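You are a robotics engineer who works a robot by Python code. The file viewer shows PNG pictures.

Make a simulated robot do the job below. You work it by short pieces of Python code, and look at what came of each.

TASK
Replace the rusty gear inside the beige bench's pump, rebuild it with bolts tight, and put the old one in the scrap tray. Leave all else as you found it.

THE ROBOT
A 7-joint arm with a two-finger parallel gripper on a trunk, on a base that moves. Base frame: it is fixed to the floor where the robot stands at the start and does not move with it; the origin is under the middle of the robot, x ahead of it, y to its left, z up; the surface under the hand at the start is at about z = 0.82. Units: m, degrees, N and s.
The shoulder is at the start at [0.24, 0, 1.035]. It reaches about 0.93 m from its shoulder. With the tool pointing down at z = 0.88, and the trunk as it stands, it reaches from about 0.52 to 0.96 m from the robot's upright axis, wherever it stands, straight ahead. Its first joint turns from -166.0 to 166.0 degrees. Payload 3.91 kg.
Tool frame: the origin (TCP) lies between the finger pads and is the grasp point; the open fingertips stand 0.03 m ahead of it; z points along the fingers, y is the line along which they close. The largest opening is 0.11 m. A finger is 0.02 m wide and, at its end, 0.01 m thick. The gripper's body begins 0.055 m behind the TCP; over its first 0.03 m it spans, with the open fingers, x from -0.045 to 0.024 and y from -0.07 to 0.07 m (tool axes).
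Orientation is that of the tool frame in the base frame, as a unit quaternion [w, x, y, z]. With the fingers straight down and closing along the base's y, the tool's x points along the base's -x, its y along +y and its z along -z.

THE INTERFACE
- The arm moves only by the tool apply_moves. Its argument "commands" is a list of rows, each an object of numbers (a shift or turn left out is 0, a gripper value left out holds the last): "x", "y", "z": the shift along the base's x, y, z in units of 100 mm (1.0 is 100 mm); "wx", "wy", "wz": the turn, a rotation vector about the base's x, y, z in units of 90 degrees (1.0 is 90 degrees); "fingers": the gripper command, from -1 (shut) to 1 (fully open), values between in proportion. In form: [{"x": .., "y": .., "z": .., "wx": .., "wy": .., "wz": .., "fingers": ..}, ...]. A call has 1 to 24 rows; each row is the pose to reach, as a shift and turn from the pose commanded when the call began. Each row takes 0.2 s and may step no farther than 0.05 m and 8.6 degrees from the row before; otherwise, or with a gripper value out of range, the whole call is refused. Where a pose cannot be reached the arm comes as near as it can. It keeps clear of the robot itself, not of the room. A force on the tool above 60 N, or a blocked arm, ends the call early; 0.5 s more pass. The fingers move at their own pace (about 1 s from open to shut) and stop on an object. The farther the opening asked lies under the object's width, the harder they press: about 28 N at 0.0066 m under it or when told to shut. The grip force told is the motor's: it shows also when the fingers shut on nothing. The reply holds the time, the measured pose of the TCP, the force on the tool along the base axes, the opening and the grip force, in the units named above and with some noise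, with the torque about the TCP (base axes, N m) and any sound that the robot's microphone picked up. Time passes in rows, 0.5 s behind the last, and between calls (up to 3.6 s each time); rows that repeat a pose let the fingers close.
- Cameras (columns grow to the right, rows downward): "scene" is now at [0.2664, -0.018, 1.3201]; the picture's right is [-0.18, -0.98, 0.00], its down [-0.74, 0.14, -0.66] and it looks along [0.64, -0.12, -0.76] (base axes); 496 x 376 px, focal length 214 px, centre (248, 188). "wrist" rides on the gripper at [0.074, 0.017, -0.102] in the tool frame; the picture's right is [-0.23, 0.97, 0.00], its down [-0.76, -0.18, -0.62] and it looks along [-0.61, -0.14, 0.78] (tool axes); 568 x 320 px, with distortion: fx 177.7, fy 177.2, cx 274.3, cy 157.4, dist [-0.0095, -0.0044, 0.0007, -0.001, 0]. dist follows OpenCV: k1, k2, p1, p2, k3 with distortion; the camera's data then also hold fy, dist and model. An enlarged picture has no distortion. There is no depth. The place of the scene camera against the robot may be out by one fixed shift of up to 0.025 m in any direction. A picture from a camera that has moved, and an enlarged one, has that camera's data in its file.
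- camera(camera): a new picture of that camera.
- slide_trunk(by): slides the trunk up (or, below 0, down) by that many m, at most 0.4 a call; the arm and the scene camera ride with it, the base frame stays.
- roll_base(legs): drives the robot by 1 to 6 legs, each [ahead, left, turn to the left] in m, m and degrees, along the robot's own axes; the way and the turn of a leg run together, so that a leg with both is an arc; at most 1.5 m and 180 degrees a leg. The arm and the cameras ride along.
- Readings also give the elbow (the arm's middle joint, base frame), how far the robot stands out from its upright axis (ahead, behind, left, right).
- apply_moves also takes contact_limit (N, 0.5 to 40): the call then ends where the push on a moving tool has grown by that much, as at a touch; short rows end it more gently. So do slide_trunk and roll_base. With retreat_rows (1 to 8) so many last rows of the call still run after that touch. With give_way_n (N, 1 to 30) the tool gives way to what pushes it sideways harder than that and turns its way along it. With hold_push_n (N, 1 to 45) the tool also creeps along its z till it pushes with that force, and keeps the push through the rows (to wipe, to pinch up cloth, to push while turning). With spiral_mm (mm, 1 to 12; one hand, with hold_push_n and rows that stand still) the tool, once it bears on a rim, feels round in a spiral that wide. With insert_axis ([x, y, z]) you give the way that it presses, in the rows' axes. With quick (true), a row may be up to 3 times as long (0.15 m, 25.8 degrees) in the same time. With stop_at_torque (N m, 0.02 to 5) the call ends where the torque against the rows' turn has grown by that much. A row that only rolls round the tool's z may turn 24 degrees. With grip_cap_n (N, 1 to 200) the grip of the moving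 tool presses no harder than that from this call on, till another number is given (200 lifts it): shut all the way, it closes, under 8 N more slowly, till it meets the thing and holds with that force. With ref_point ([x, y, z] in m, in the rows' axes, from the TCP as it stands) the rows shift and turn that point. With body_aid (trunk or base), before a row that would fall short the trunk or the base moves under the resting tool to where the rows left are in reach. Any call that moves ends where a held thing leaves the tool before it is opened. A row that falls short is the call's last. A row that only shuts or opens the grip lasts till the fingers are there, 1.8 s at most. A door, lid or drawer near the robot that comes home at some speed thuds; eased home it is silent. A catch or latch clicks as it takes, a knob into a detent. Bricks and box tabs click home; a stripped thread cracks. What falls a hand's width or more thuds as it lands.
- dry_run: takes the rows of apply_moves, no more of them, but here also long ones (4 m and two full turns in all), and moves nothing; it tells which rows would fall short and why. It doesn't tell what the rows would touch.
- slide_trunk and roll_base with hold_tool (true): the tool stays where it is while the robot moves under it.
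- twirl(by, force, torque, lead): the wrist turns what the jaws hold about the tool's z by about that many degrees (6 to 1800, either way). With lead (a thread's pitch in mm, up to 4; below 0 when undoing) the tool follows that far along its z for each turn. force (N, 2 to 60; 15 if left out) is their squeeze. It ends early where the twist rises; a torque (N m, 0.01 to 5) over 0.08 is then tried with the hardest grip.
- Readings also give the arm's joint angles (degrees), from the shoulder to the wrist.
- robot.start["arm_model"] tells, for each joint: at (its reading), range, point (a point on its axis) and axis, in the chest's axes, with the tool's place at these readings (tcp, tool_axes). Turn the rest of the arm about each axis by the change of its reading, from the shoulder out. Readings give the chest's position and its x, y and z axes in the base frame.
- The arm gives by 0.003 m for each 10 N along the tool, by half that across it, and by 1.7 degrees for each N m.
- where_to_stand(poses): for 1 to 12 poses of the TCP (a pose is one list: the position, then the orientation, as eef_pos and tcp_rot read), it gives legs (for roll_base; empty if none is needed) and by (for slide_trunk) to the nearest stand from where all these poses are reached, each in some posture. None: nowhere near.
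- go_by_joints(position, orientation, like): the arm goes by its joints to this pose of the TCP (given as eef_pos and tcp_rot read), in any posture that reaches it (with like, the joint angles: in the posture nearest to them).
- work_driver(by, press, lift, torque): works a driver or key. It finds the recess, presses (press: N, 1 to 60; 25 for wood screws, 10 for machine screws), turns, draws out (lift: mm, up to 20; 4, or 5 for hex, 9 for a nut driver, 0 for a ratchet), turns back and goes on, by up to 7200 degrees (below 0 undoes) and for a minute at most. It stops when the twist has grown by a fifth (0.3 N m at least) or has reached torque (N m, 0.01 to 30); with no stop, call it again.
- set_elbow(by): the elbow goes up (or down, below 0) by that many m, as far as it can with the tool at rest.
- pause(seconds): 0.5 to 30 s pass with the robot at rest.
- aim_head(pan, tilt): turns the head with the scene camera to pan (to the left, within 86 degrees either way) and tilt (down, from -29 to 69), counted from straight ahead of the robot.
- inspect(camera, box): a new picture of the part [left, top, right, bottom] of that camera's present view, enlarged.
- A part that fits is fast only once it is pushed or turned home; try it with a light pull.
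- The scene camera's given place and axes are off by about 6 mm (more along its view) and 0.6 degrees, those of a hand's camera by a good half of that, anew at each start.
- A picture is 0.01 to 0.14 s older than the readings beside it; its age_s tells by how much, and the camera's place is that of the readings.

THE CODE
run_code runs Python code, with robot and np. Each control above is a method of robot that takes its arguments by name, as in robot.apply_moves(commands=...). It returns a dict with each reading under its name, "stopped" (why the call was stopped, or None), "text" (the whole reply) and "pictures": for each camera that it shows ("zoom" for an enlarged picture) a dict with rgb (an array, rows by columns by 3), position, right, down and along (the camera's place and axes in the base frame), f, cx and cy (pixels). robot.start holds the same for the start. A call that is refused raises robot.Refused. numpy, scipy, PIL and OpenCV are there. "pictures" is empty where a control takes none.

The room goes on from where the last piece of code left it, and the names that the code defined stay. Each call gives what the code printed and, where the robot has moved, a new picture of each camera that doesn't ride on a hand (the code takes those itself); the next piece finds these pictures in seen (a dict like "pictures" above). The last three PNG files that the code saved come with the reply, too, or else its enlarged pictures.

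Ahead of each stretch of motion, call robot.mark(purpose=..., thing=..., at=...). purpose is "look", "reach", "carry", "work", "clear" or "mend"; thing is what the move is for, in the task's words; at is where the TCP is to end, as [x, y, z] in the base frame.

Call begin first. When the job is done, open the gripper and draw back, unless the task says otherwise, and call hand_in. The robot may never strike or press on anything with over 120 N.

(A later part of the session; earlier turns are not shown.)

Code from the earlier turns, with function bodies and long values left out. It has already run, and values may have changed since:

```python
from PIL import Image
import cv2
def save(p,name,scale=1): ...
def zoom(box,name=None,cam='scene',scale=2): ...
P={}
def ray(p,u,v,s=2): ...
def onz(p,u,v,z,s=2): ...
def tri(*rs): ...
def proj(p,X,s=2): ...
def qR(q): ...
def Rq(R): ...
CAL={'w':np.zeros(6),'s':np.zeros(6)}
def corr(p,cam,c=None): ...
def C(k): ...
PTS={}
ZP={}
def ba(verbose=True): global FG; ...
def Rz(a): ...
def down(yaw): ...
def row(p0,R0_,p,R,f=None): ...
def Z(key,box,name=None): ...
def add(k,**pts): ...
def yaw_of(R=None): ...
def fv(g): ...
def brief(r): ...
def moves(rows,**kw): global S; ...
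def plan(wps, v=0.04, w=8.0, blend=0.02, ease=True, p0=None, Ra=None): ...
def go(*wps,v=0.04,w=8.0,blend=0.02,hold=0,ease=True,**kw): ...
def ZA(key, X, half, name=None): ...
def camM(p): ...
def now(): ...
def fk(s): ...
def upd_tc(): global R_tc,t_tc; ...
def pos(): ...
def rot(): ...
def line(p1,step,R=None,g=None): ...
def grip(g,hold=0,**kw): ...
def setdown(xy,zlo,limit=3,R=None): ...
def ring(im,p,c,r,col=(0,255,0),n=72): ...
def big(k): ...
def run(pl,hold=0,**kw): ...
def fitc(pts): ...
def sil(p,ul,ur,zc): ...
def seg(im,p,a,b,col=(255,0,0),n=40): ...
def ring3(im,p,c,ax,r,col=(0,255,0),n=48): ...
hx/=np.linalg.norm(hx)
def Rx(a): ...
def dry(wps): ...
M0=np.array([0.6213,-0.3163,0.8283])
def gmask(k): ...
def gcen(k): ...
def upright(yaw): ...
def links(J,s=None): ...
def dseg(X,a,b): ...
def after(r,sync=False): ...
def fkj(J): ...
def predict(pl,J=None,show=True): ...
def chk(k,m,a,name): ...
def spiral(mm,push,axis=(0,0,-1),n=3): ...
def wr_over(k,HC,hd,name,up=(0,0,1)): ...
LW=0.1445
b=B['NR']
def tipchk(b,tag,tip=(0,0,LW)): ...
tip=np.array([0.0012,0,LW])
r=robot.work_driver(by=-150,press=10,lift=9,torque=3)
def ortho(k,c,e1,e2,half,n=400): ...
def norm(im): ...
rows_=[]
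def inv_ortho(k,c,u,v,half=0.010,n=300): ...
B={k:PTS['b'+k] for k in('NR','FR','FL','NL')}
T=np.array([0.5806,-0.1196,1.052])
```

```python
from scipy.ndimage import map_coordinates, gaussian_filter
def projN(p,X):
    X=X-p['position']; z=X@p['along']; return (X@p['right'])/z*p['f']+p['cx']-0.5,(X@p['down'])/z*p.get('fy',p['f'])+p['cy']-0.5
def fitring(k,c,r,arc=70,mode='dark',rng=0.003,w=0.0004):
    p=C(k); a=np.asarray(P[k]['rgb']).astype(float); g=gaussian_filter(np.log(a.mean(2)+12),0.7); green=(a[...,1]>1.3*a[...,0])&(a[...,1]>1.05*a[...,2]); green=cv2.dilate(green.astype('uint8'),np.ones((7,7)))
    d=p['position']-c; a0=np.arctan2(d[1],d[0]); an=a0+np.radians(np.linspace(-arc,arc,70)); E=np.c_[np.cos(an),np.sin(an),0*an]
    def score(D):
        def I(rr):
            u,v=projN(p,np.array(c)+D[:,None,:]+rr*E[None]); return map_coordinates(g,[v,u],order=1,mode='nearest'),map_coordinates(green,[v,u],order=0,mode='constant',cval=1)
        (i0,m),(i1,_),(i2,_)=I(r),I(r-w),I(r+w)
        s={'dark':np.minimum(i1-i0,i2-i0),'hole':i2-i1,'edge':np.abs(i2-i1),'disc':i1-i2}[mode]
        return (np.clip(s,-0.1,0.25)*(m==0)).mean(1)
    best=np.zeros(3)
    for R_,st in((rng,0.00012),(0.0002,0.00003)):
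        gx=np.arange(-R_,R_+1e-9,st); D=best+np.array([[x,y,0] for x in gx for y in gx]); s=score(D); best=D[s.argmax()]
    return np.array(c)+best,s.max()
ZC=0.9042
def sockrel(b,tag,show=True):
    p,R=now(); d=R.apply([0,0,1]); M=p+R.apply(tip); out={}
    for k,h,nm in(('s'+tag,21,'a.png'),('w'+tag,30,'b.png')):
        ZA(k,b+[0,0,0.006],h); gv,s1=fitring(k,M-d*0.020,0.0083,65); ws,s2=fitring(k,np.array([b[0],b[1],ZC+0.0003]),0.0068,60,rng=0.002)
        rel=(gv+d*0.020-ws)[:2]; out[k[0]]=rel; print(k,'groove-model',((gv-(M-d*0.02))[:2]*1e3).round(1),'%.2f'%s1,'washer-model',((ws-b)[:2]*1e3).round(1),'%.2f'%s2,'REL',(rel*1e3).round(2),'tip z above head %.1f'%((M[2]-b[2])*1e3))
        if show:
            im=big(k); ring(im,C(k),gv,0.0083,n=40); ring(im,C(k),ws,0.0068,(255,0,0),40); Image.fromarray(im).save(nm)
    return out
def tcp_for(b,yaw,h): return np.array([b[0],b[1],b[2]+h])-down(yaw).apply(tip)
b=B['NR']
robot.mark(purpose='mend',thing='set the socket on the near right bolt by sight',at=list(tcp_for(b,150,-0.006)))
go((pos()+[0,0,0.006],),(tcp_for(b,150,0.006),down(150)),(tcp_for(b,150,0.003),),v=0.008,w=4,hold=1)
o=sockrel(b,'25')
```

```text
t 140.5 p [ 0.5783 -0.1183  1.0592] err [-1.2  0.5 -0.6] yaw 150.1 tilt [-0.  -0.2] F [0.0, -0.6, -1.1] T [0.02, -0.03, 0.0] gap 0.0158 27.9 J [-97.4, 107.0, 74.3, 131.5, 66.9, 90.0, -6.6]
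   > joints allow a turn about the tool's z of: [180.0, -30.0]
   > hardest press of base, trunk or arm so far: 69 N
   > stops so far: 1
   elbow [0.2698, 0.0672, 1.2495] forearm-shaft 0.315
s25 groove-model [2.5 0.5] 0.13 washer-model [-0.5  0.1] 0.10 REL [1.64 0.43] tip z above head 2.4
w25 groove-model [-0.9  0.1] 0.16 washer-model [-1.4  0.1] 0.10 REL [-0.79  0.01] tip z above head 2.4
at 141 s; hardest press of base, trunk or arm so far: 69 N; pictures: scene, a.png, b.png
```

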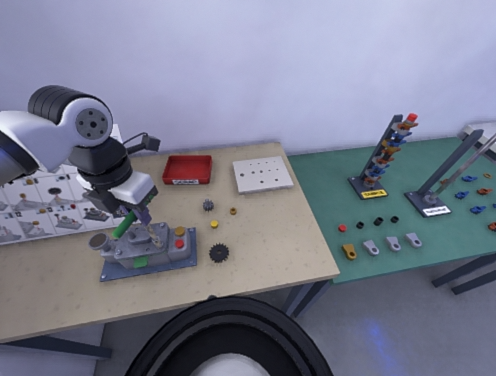

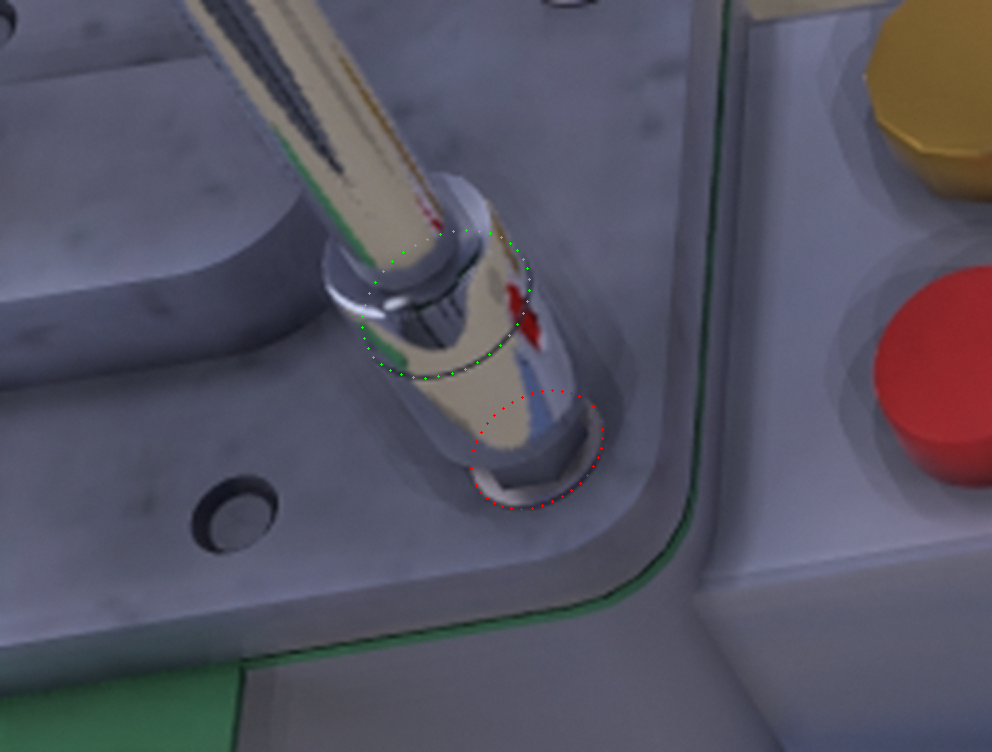

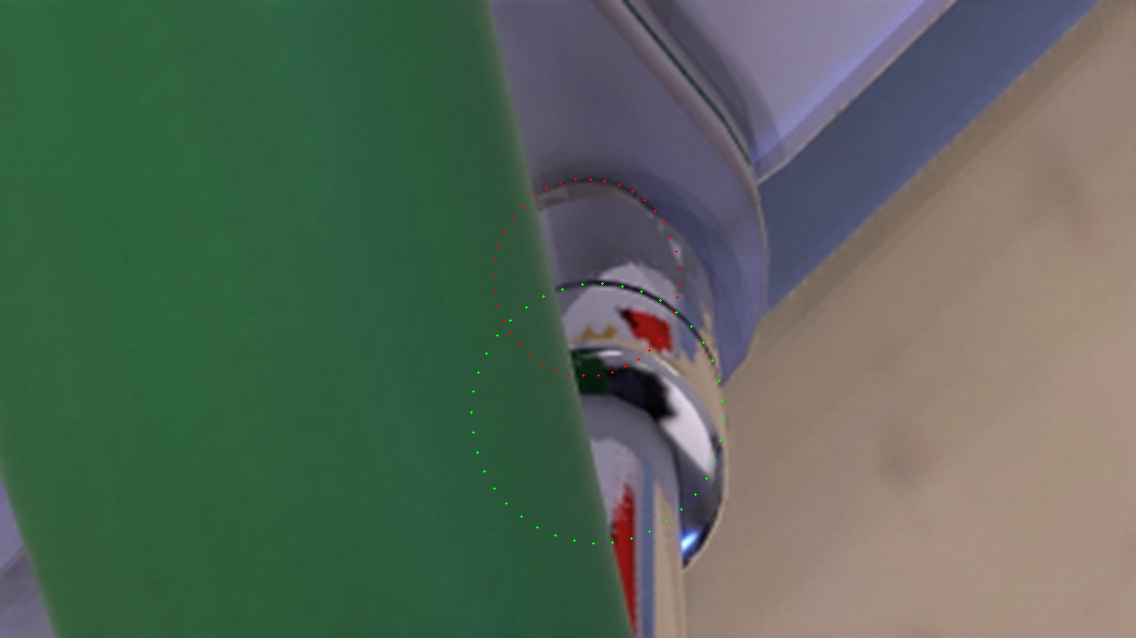

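```python
def solve_rel(o,b,tag):
    X=b+[0,0,0.022]; A=[];y=[]
    for c in 'sw':
        d=X-C(c+tag)['position']; k=d[:2]/-d[2]; A+=[[1,0,k[0]],[0,1,k[1]]]; y+=list(o[c])
    s,res,*_=np.linalg.lstsq(np.array(A),np.array(y),rcond=None); print('rel xy, dz (mm)',(s*1e3).round(2),'resid',(np.sqrt(res)*1e3).round(2)); return s
s_=solve_rel(o,b,'25')
p0=pos()-[s_[0],s_[1],0]
run([(p0+[0,0,-0.001*i],rot(),None) for i in range(1,15)],contact_limit=4)
o=sockrel(b,'26'); solve_rel(o,b,'26');
```

```text
rel xy, dz (mm) [-0.13 -0.6   3.02] resid [0.03]
t 142.3 p [ 0.5803 -0.1186  1.0566] err [ 0.6 -0.5  0. ] yaw 150.3 tilt [-0.1 -0.1] F [0.3, -0.3, -0.1] T [-0.02, 0.05, -0.02] gap 0.0158 28.6 J [-97.4, 106.8, 74.8, 131.5, 67.4, 89.8, -6.5]
   > joints allow a turn about the tool's z of: [180.0, -30.0]
   > hardest press of base, trunk or arm so far: 69 N
   > stops so far: 1
   > stopped in row 7: the force on the tool changed by as much as was asked; the commanded pose now lies on the row's line, as far along as the tool got
   elbow [0.2697, 0.0704, 1.2499] forearm-shaft 0.312
s26 groove-model [0.6 1.3] 0.15 washer-model [-0.5  0.1] 0.09 REL [1.69 1.1 ] tip z above head -0.2
w26 groove-model [-0.8  0.1] 0.15 washer-model [-0.  -0.8] 0.09 REL [-0.17  0.83] tip z above head -0.2
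rel xy, dz (mm) [0.36 0.34 2.27] resid [0.05]
at 142 s; hardest press of base, trunk or arm so far: 69 N; pictures: scene, a.png, b.png
```

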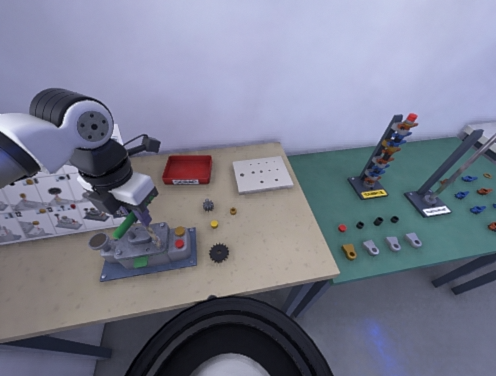

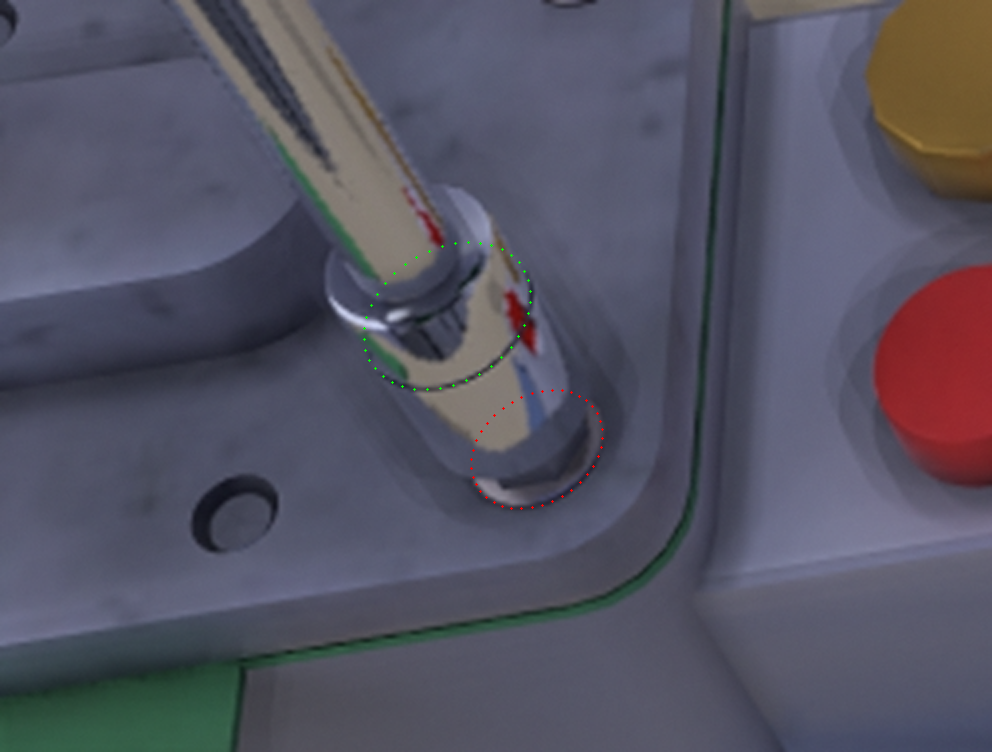

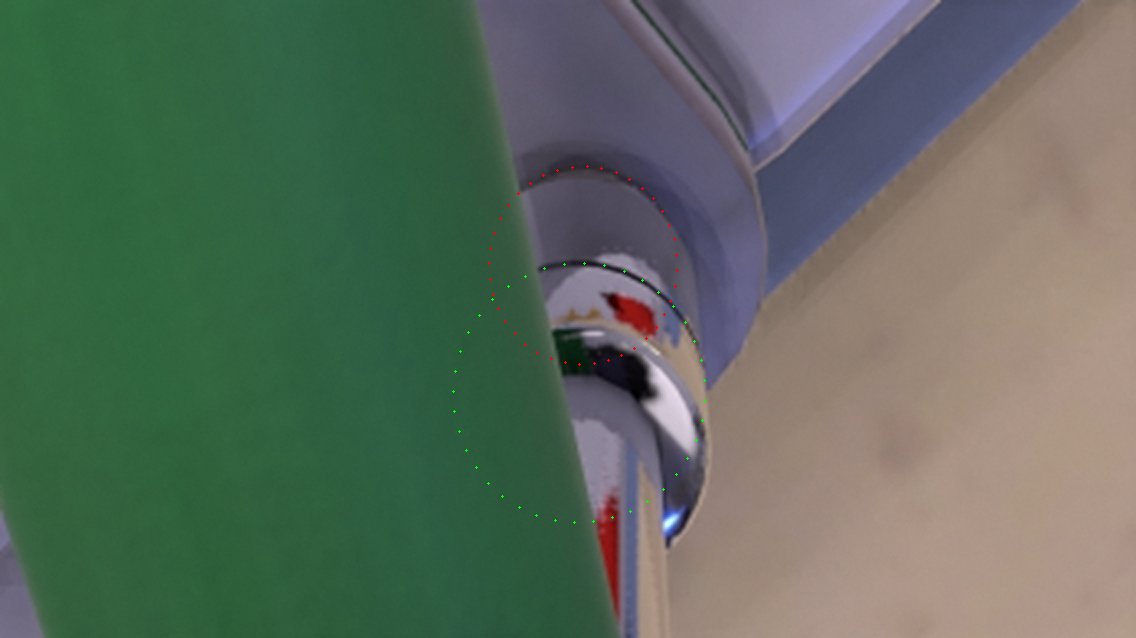

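```python
HG=0.0223
def sockrel(b,tag,show=True):
    p,R=now(); d=R.apply([0,0,1]); M=p+R.apply(tip); out={}
    for k,h,nm in(('s'+tag,21,'a.png'),('w'+tag,30,'b.png')):
        ZA(k,b+[0,0,0.006],h); gv,s1=fitring(k,M-d*HG,0.0083,65); ws,s2=fitring(k,np.array([b[0],b[1],ZC+0.0003]),0.0068,60,rng=0.002)
        rel=(gv+d*HG-ws)[:2]; out[k[0]]=rel; print(k,'groove-model',((gv-(M-d*HG))[:2]*1e3).round(1),'%.2f'%s1,'washer-model',((ws-b)[:2]*1e3).round(1),'%.2f'%s2,'REL',(rel*1e3).round(2),'tip z above head %.1f'%((M[2]-b[2])*1e3))
        if show:
            im=big(k); ring(im,C(k),gv,0.0083,n=40); ring(im,C(k),ws,0.0068,(255,0,0),40); Image.fromarray(im).save(nm)
    return solve_rel(out,b,tag)
p0=pos()+[-0.0004,-0.0004,0.0004]
run([(p0,rot(),None)]+[(p0+[0,0,-0.001*i],rot(),None) for i in range(1,11)],contact_limit=4)
s_=sockrel(b,'27')
```

```text
t 143.9 p [ 0.5797 -0.1191  1.0565] err [ 0.4 -0.5 -0. ] yaw 150.3 tilt [ 0.1 -0.2] F [-0.2, 0.6, -0.2] T [0.01, -0.02, 0.02] gap 0.0158 28.0 J [-97.5, 106.8, 74.7, 131.8, 67.3, 89.7, -6.7]
   > joints allow a turn about the tool's z of: [180.0, -30.0]
   > hardest press of base, trunk or arm so far: 69 N
   > stops so far: 1
   > stopped in row 5: the force on the tool changed by as much as was asked; the commanded pose now lies on the row's line, as far along as the tool got
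   elbow [0.2693, 0.0746, 1.2482] forearm-shaft 0.312
s27 groove-model [-1.3  0.2] 0.16 washer-model [-0.6  0.2] 0.09 REL [-0.31 -0.89] tip z above head -0.2
w27 groove-model [-0.2 -0.2] 0.16 washer-model [ 0.6 -0.9] 0.04 REL [-0.34 -0.14] tip z above head -0.2
rel xy, dz (mm) [-0.3  -0.48 -0.13] resid [0.53]
at 144 s; hardest press of base, trunk or arm so far: 69 N; pictures: scene, a.png, b.png
```

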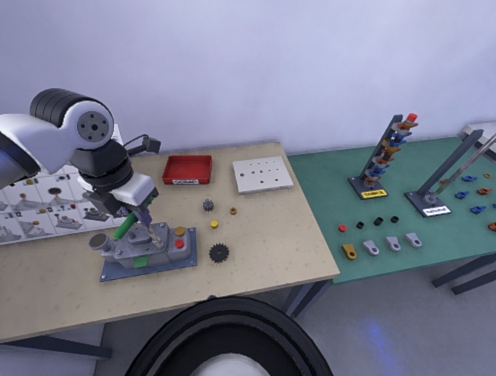

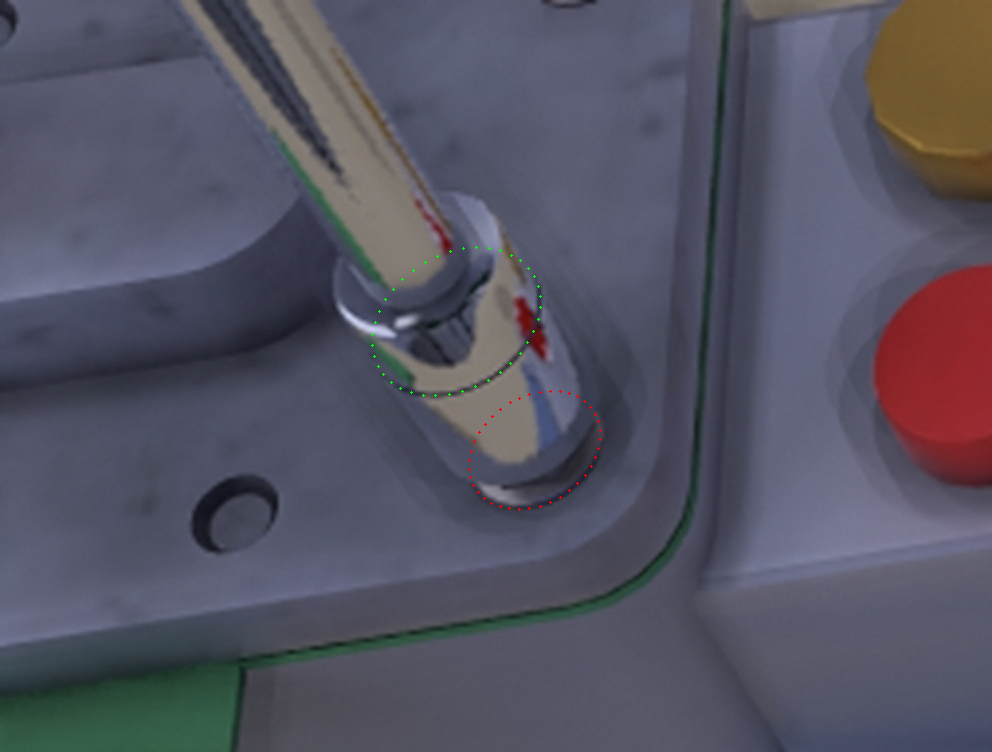

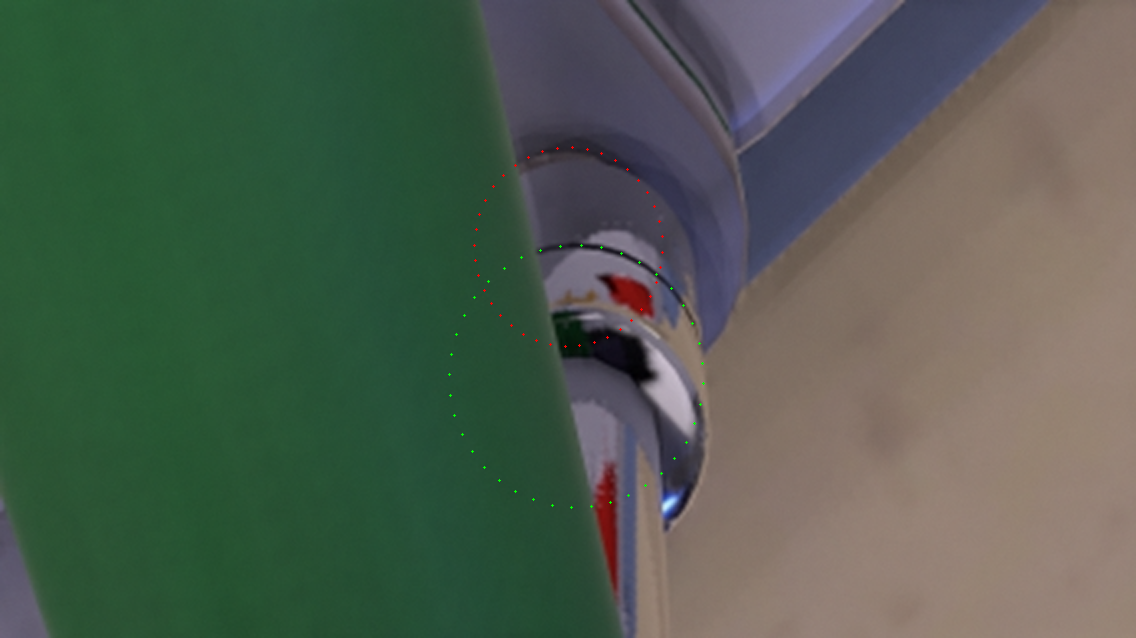

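```python
spiral(2,4)
s_=sockrel(b,'28')
```

```text
t 152.3 p [ 0.5803 -0.12    1.049 ] err [0. 0. 0.] yaw 149.3 tilt [-0.4 -0.1] F [-0.9, -0.4, -0.6] T [0.05, 0.02, -0.04] gap 0.0158 28.0 J [-96.9, 106.4, 75.8, 132.0, 68.2, 89.5, -6.1]
   > mean force: [-0.02, 0.02, 1.81]
   > joints allow a turn about the tool's z of: [180.0, -40.0]
   > the tool went since the first touch: [0.0013, -0.0009, -0.0075]
   > hardest press of base, trunk or arm so far: 69 N
   > stops so far: 1
   > stopped in row 3: it sank and bears again, or is held from two sides; the commanded pose is now the measured one
   elbow [0.2728, 0.0691, 1.2463] forearm-shaft 0.305
s28 groove-model [0.2 1.4] 0.16 washer-model [-0.6 -0.4] 0.01 REL [0.41 0.37] tip z above head -7.8
w28 groove-model [-0.  1.] 0.14 washer-model [ 0.5 -1.5] 0.04 REL [-0.85  1.12] tip z above head -7.8
rel xy, dz (mm) [-0.45  0.36  1.35] resid [0.66]
at 152 s; hardest press of base, trunk or arm so far: 69 N; pictures: scene, a.png, b.png
```

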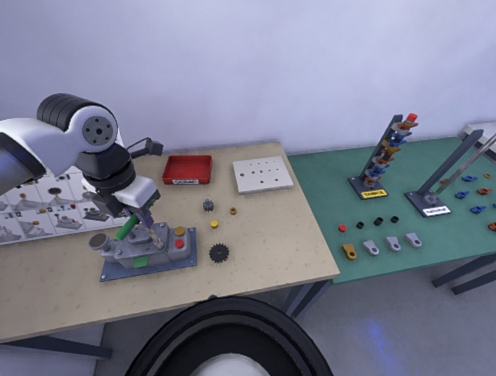

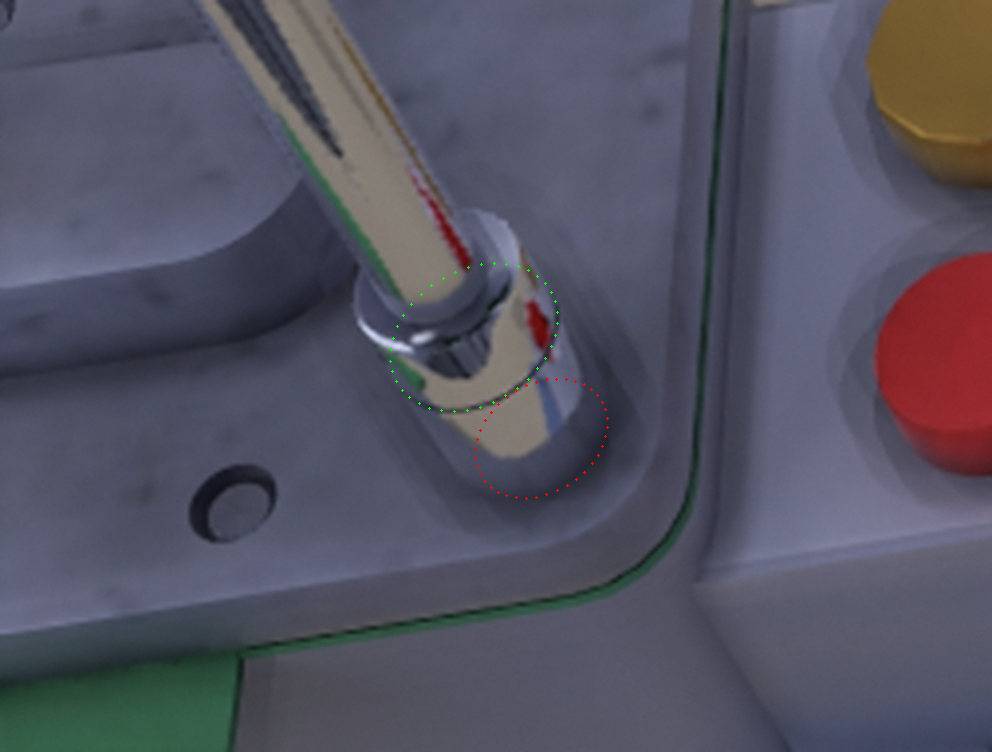

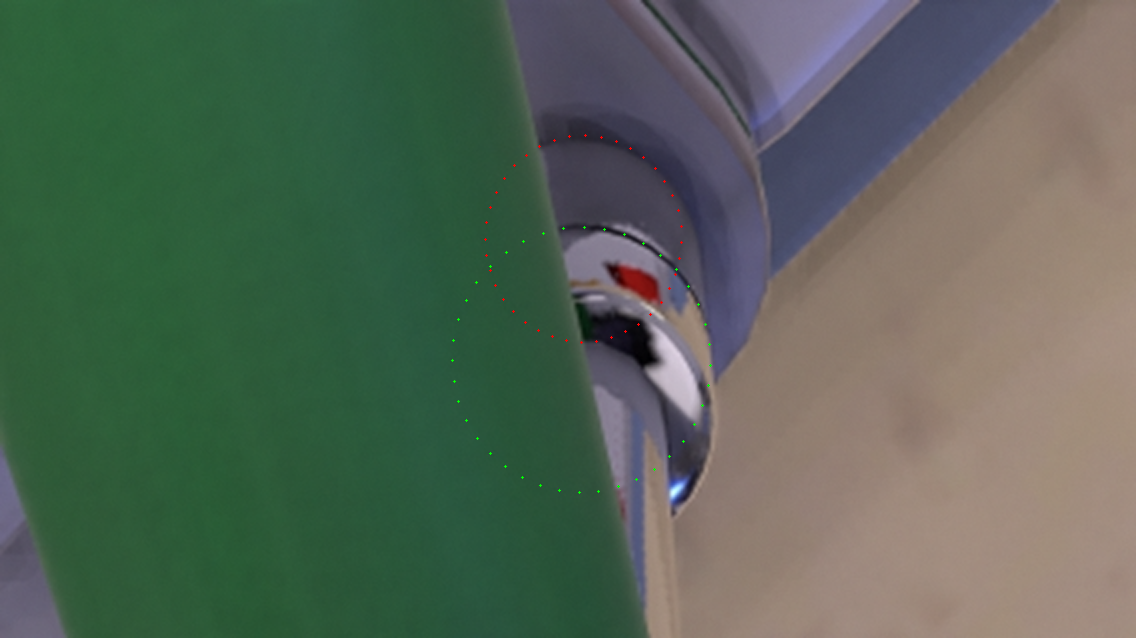

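```python
def turn_rows(ang,step,rise=0.0):
    p0,Ra=pos(),rot(); M=p0+Ra.apply(tip); y0=yaw_of(Ra); n=int(np.ceil(abs(ang)/step)); out=[]
    for i in range(1,n+1):
        R=down(y0+ang*i/n); out.append((M+[0,0,rise*i/n]-R.apply(tip),R,None))
    return out
robot.mark(purpose='work',thing='near right cover bolt: loosen with the T-wrench',at=list(pos()))
g0=gcen('w23_all')
r=run(turn_rows(30,1.5),stop_at_torque=0.5)
Z('w29_all',[0,0,568,320],'a.png'); print(g0,gcen('w29_all'))
```

```text
t 156.7 p [ 0.5779 -0.1198  1.049 ] err [-1.2  0.9  0. ] yaw 179.5 tilt [0.3 0.1] F [-0.1, 0.7, 0.2] T [0.01, -0.02, 0.01] gap 0.0158 28.1 J [-97.7, 107.7, 75.8, 132.5, 67.8, 88.0, -36.0]
   > joints allow a turn about the tool's z of: [210.0, -30.0]
   > hardest press of base, trunk or arm so far: 69 N
   > stops so far: 1
   elbow [0.267, 0.0685, 1.2554] forearm-shaft 0.306
(np.float64(251.27), np.float64(111.9), np.int64(2568)) (np.float64(250.54), np.float64(111.31), np.int64(2607))
at 157 s; hardest press of base, trunk or arm so far: 69 N; pictures: scene, a.png
```

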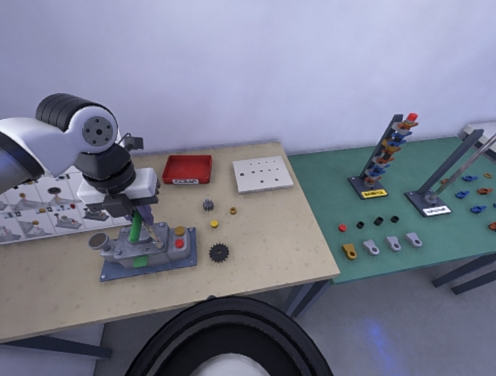

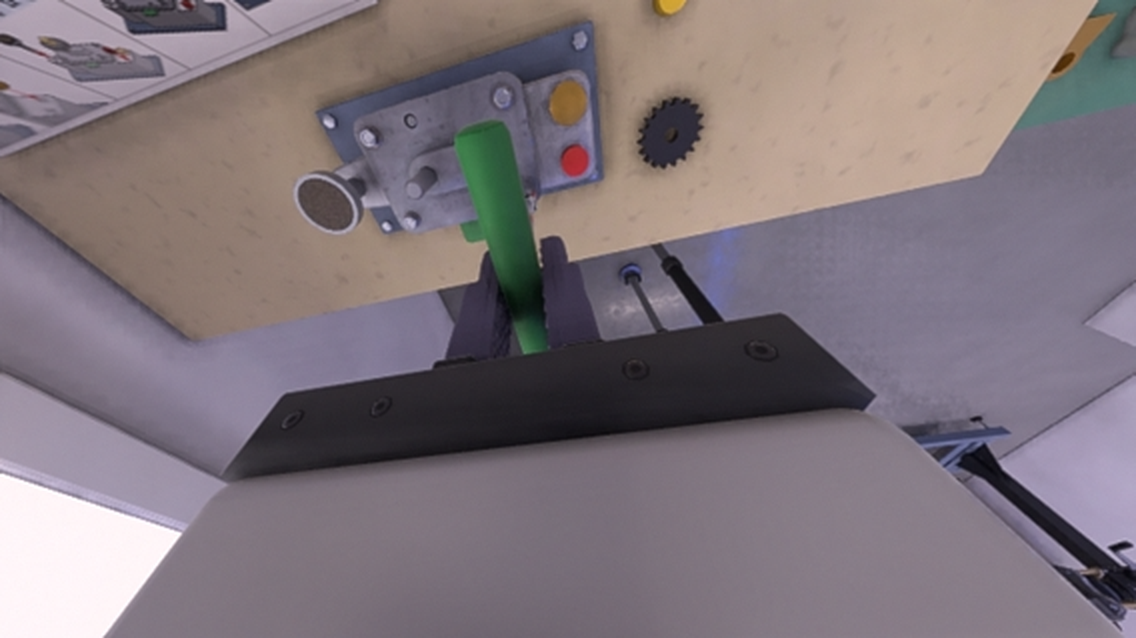

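```python
r=run(turn_rows(45,4.5,0.0001),stop_at_torque=0.12)
```

```text
t 159.0 p [ 0.5794 -0.1201  1.0488] err [-0.1  1.4 -0.3] yaw -135.8 tilt [0.3 0.3] F [0.2, -0.4, -0.2] T [0.01, -0.02, 0.0] gap 0.0158 27.9 J [-97.5, 107.3, 76.2, 132.7, 68.3, 88.1, -81.1]
   > joints allow a turn about the tool's z of: [260.0, -30.0]
   > hardest press of base, trunk or arm so far: 69 N
   > stops so far: 1
   elbow [0.2692, 0.0677, 1.2509] forearm-shaft 0.307
at 159 s; hardest press of base, trunk or arm so far: 69 N; pictures: scene
```

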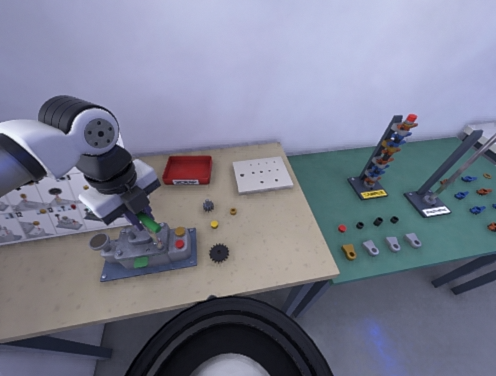

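```python
b=B['FR']
robot.mark(purpose='carry',thing='T-wrench to the far right cover bolt',at=list(tcp_for(b,150,0.003)))
run(plan([(pos()+[0,0,0.016],)],v=0.01,ease=False)+plan([(tcp_for(b,150,0.012),down(150)),(tcp_for(b,150,0.003),)],p0=pos()+[0,0,0.016],v=0.02,blend=0.005),hold=1)
s_=sockrel(b,'30')
def hexview(items,name,h=0.0):
    ims=[]
    for cam,n in items:
        k=cam+'hx'+n; ZA(k,B[n],24 if cam=='w' else 21); ims.append(norm(ortho(k,B[n]+[0,0,h],[1,0,0],[0,1,0],0.010,300)))
    Image.fromarray(np.hstack(ims)).save(name)
hexview([('s','NR'),('s','NL'),('w','NL'),('w','FL')],'c.png')
```

```text
t 162.2 p [ 0.6414 -0.1173  1.0594] err [ 0.2  1.4 -0.4] yaw 150.2 tilt [ 0.3 -0.1] F [-0.2, -0.3, -1.5] T [0.0, -0.01, -0.01] gap 0.0158 28.0 J [-86.5, 101.4, 75.4, 121.8, 72.6, 95.7, -7.7]
   > joints allow a turn about the tool's z of: [180.0, -80.0]
   > hardest press of base, trunk or arm so far: 69 N
   > stops so far: 1
   elbow [0.3356, 0.0769, 1.2144] forearm-shaft 0.302
s30 groove-model [-0.8 -0.1] 0.11 washer-model [-0.1 -0.1] 0.06 REL [0.2  1.03] tip z above head 2.6
w30 groove-model [-0.4  0.1] 0.15 washer-model [0.3 0.1] 0.12 REL [0.2  1.06] tip z above head 2.6
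rel xy, dz (mm) [ 0.21  1.05 -0.01] resid [0.02]
at 162 s; hardest press of base, trunk or arm so far: 69 N; pictures: scene, a.png, b.png, c.png
```

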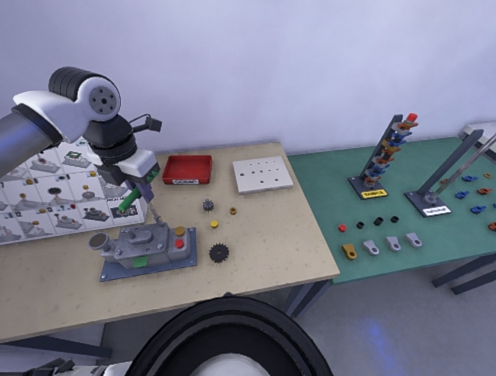

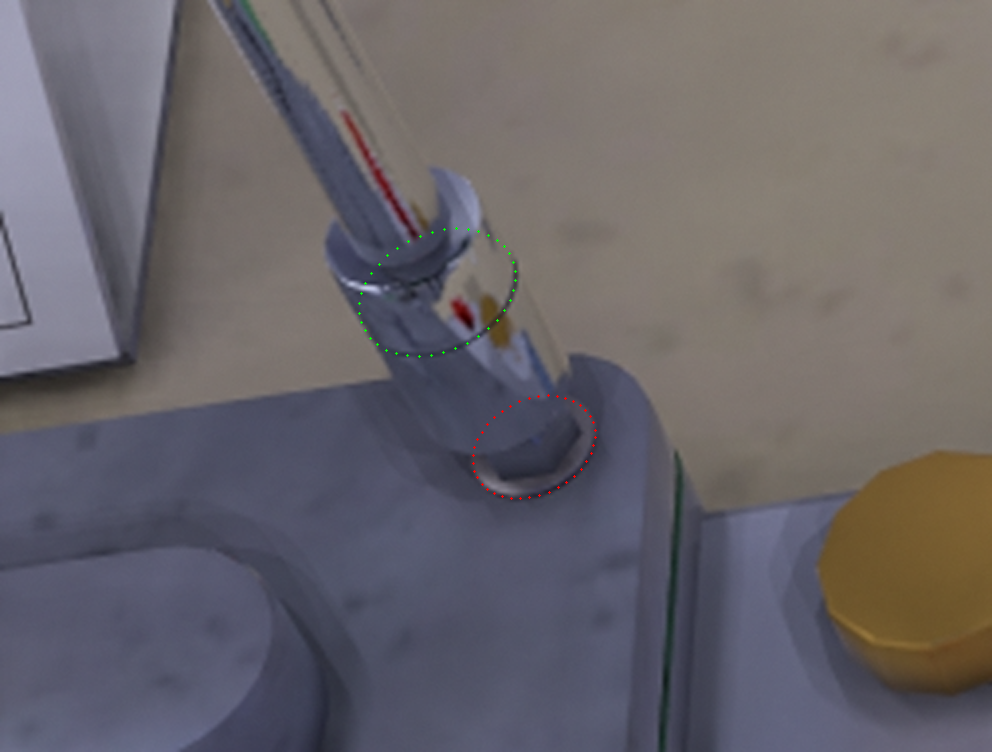

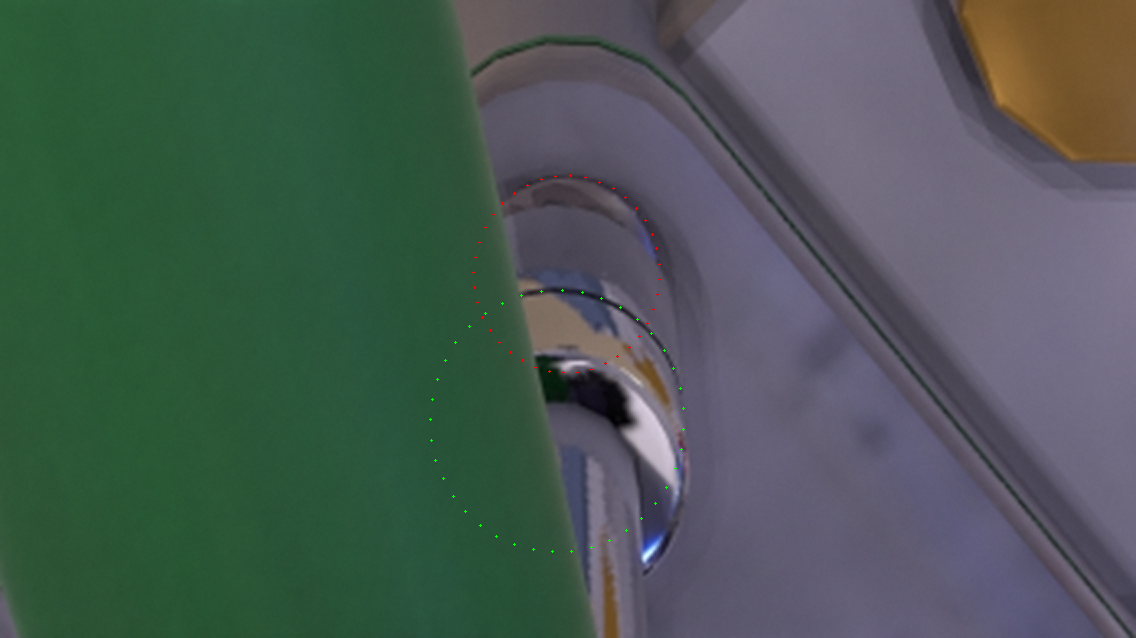

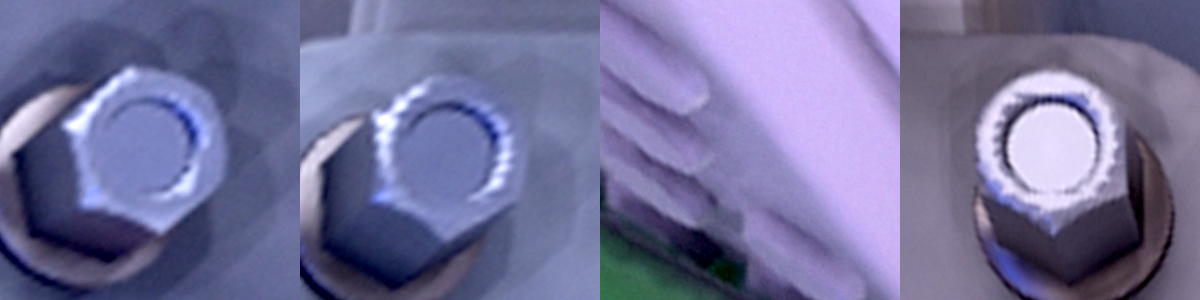

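```python
def seat(b,s_,ztop=None):
    ztop=b[2] if ztop is None else ztop
    p0=pos()-[s_[0],s_[1],0]
    r=run([(p0+[0,0,-0.001*i],rot(),None) for i in range(1,15)],contact_limit=4)
    p,R=now(); h=(p+R.apply(tip))[2]-ztop; print('tip above head %.1f'%(h*1e3))
    if h>-0.004:
        spiral(2,4); p,R=now(); h=(p+R.apply(tip))[2]-ztop; print('tip above head %.1f'%(h*1e3))
    return h<-0.004
robot.mark(purpose='work',thing='far right cover bolt: loosen with the T-wrench',at=list(tcp_for(b,150,-0.007)))
if seat(b,s_):
    r=run(turn_rows(16,1.0),stop_at_torque=0.15)
```

```text
t 164.2 p [ 0.6405 -0.1176  1.0561] err [-0.6  2.2  0. ] yaw 150.2 tilt [ 0.3 -0.2] F [0.2, -0.7, 0.4] T [-0.01, 0.03, 0.01] gap 0.0158 27.9 J [-86.4, 101.3, 75.8, 122.0, 72.9, 95.4, -8.0]
   > joints allow a turn about the tool's z of: [180.0, -90.0]
   > hardest press of base, trunk or arm so far: 69 N
   > stops so far: 1
   > stopped in row 7: the force on the tool changed by as much as was asked; the commanded pose now lies on the row's line, as far along as the tool got
   elbow [0.3354, 0.0779, 1.2147] forearm-shaft 0.300
tip above head -0.7
t 182.6 p [ 0.6372 -0.1163  1.0493] err [0. 0. 0.] yaw 148.9 tilt [ 0.4 -0.4] F [-0.1, -0.4, 2.8] T [-0.04, 0.11, -0.01] gap 0.0158 27.8 J [-87.1, 100.9, 76.7, 122.6, 73.6, 94.5, -6.4]
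   > mean force: [0.2, 0.01, 2.23]
   > joints allow a turn about the tool's z of: [180.0, -90.0]
   > the tool went since the first touch: [-0.001, 0.002, -0.0004]
   > hardest press of base, trunk or arm so far: 69 N
   > stops so far: 1
   elbow [0.3303, 0.0751, 1.2106] forearm-shaft 0.294
tip above head -7.5
t 184.3 p [ 0.6383 -0.1188  1.0493] err [ 0.2 -1.3 -0. ] yaw 154.1 tilt [0.1 0.3] F [0.6, -0.3, 0.2] T [-0.01, -0.02, -0.03] gap 0.0158 27.7 J [-86.7, 101.9, 77.2, 122.7, 73.3, 94.2, -12.0]
   > joints allow a turn about the tool's z of: [180.0, -80.0]
   > hardest press of base, trunk or arm so far: 69 N
   > stops so far: 1
   > stopped in row 6: the torque grew by the amount asked; the commanded pose is now the measured one
   elbow [0.3331, 0.0733, 1.2183] forearm-shaft 0.295
at 184 s; hardest press of base, trunk or arm so far: 69 N; pictures: scene
```

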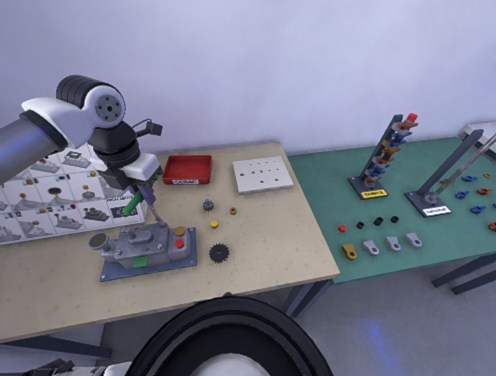

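```python
r=run(turn_rows(16,1.0),stop_at_torque=0.3)
Z('w31_all',[0,0,568,320]); print(g0,gcen('w31_all'))
```

```text
t 188.4 p [ 0.6397 -0.1199  1.0494] err [ 1.8 -2.1  0. ] yaw 169.5 tilt [-0.2  0.5] F [0.8, -0.6, 0.5] T [0.01, 0.04, -0.09] gap 0.0158 28.4 J [-86.8, 103.9, 78.3, 122.6, 72.3, 92.5, -27.0]
   > joints allow a turn about the tool's z of: [200.0, -70.0]
   > hardest press of base, trunk or arm so far: 69 N
   > stops so far: 1
   elbow [0.3347, 0.071, 1.2296] forearm-shaft 0.297
(np.float64(251.27), np.float64(111.9), np.int64(2568)) (np.float64(251.75), np.float64(111.74), np.int64(2526))
at 188 s; hardest press of base, trunk or arm so far: 69 N; pictures: scene, 376_zoom.png
```

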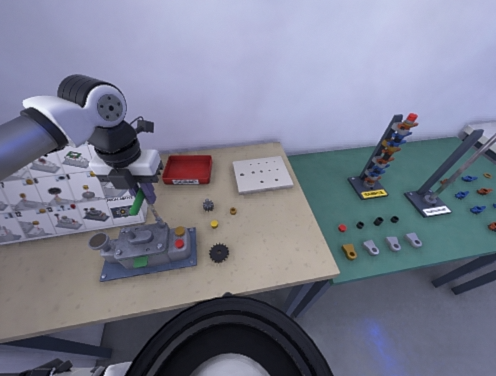

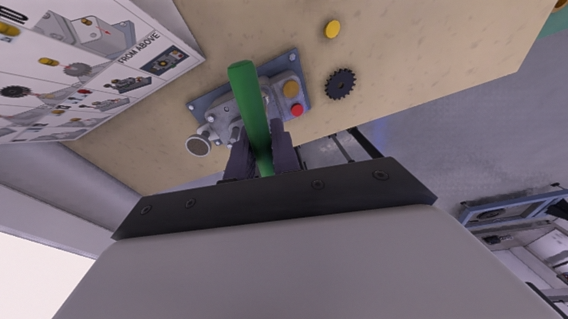

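```python
r=run(turn_rows(40,6,0.0001),stop_at_torque=0.5)
def to_bolt(n,yaw,tag,via=None,h=0.003):
    global b
    b=B[n]; robot.mark(purpose='carry',thing='T-wrench to the %s cover bolt'%NAME[n],at=list(tcp_for(b,yaw,h)))
    up=pos()+[0,0,0.016]
    pl=plan([(up,)],v=0.01,ease=False)+plan((via or [])+[(tcp_for(b,yaw,h+0.009),down(yaw)),(tcp_for(b,yaw,h),)],p0=up,v=0.025,blend=0.015 if via else 0.005); predict(pl); run(pl,hold=1)
    return sockrel(b,tag)
NAME={'NR':'near right','FR':'far right','FL':'far left','NL':'near left'}
s_=to_bolt('FL',150,'32')
```

```text
t 190.3 p [ 0.64   -0.1197  1.0498] err [ 1.9 -1.1  0.4] yaw -149.9 tilt [-0.2  0.3] F [-0.2, -1.7, 0.0] T [-0.13, 0.04, -0.03] gap 0.0158 28.3 J [-87.9, 109.2, 80.9, 122.7, 69.1, 87.3, -65.7]
   > joints allow a turn about the tool's z of: [240.0, -30.0]
   > hardest press of base, trunk or arm so far: 69 N
   > stops so far: 1
   elbow [0.3286, 0.0615, 1.2612] forearm-shaft 0.303
pred J [-92. 100.  77. 112.  76.  98.   8.] min shaft 0.306 sheet 0.265 elbow z 1.207
t 193.2 p [ 0.6437 -0.0213  1.0585] err [ 2.1 -0.7 -1.2] yaw 149.9 tilt [0.2 0.3] F [0.5, 0.2, -1.8] T [0.0, -0.01, 0.0] gap 0.0158 27.6 J [-92.4, 100.2, 77.4, 112.5, 75.9, 97.4, 8.0]
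   > joints allow a turn about the tool's z of: [160.0, -120.0]
   > hardest press of base, trunk or arm so far: 69 N
   > stops so far: 1
   elbow [0.3009, 0.0811, 1.2059] forearm-shaft 0.305
s32 groove-model [ 0.8 -2.1] 0.13 washer-model [-0.6  0.1] 0.07 REL [ 4.03 -2.1 ] tip z above head 1.8
w32 groove-model [ 0.  -1.7] 0.17 washer-model [ 2.1 -1.7] 0.01 REL [0.49 0.  ] tip z above head 1.8
rel xy, dz (mm) [ 1.64 -2.03  2.57] resid [2.26]
at 193 s; hardest press of base, trunk or arm so far: 69 N; pictures: scene, a.png, b.png
```

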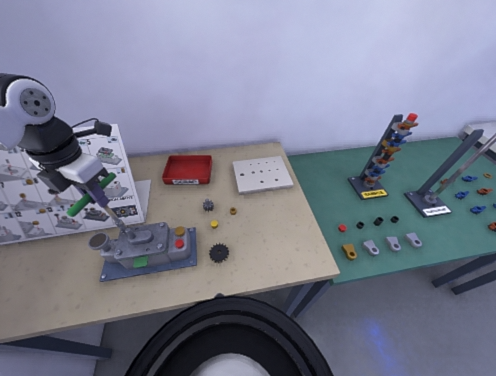

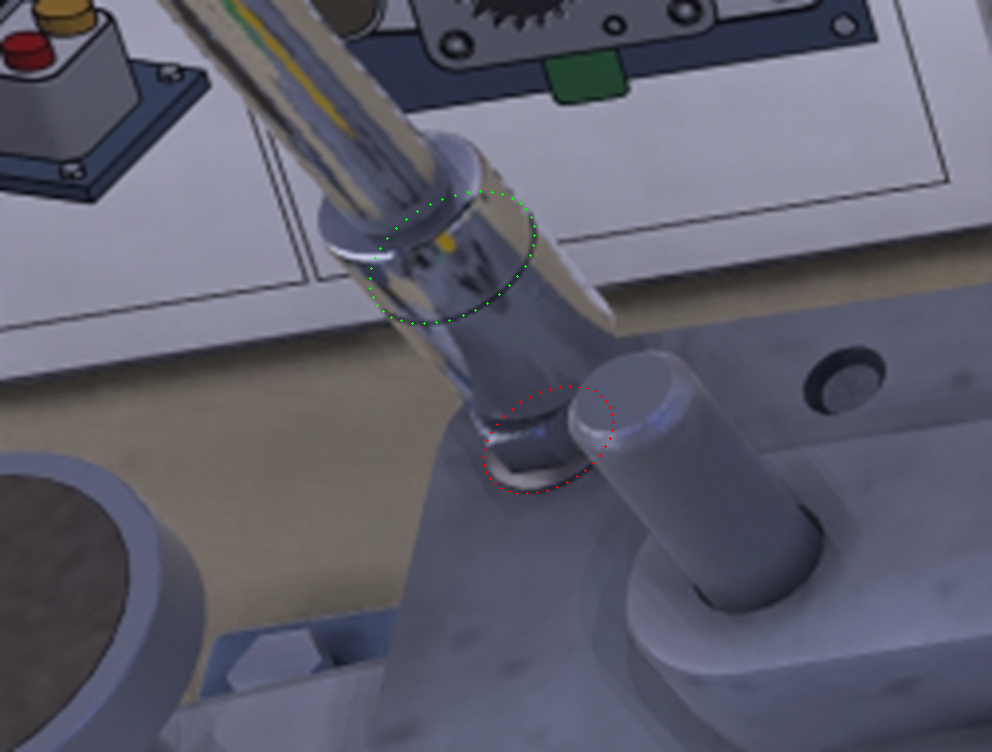

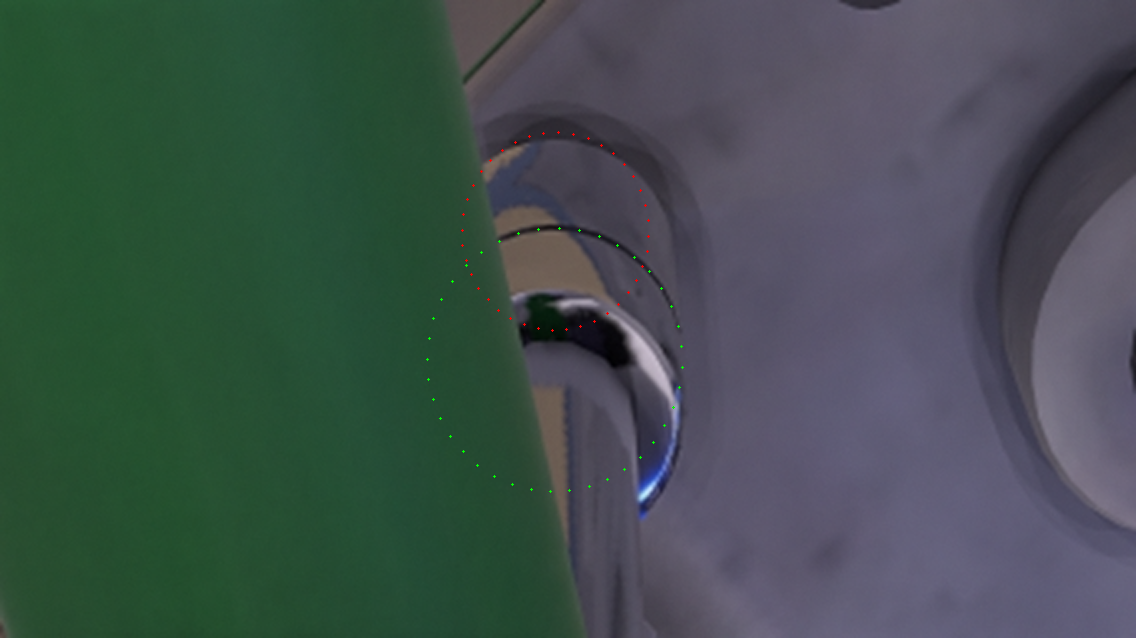

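```python
tip=tip+[0.00085,0.00147,0]
def seat(b,s_,ztop=None,tag='33'):
    ztop=b[2] if ztop is None else ztop
    p0=pos()-[s_[0],s_[1],0]
    r=run([(p0,rot(),None)]+[(p0+[0,0,-0.001*i],rot(),None) for i in range(1,15)],contact_limit=7)
    p,R=now(); h=(p+R.apply(tip))[2]-ztop; print('tip above head %.1f'%(h*1e3))
    return h
robot.mark(purpose='work',thing='far left cover bolt: loosen with the T-wrench',at=list(tcp_for(b,150,-0.007)))
h=seat(b,[0.0031,-0.0022])
if h>-0.004: s_=sockrel(b,'33')
```

```text
t 195.6 p [ 0.6396 -0.0181  1.0565] err [1.1 0.4 0. ] yaw 149.9 tilt [0.4 0.2] F [0.5, -0.4, 0.1] T [-0.02, -0.05, 0.01] gap 0.0158 28.2 J [-93.3, 99.9, 77.5, 113.0, 76.2, 97.2, 8.4]
   > joints allow a turn about the tool's z of: [160.0, -120.0]
   > hardest press of base, trunk or arm so far: 69 N
   > stops so far: 1
   > stopped in row 9: the force on the tool changed by as much as was asked; the commanded pose now lies on the row's line, as far along as the tool got
   elbow [0.2954, 0.0785, 1.2067] forearm-shaft 0.304
tip above head -0.1
s33 groove-model [ 0.3 -0.6] 0.12 washer-model [-0.5 -0. ] 0.05 REL [-0.19  0.79] tip z above head -0.1
w33 groove-model [ 0.  -0.1] 0.17 washer-model [-0.7  0.1] 0.11 REL [-0.25  1.27] tip z above head -0.1
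rel xy, dz (mm) [-0.19  1.07 -0.12] resid [0.33]
at 196 s; hardest press of base, trunk or arm so far: 69 N; pictures: scene, a.png, b.png
```

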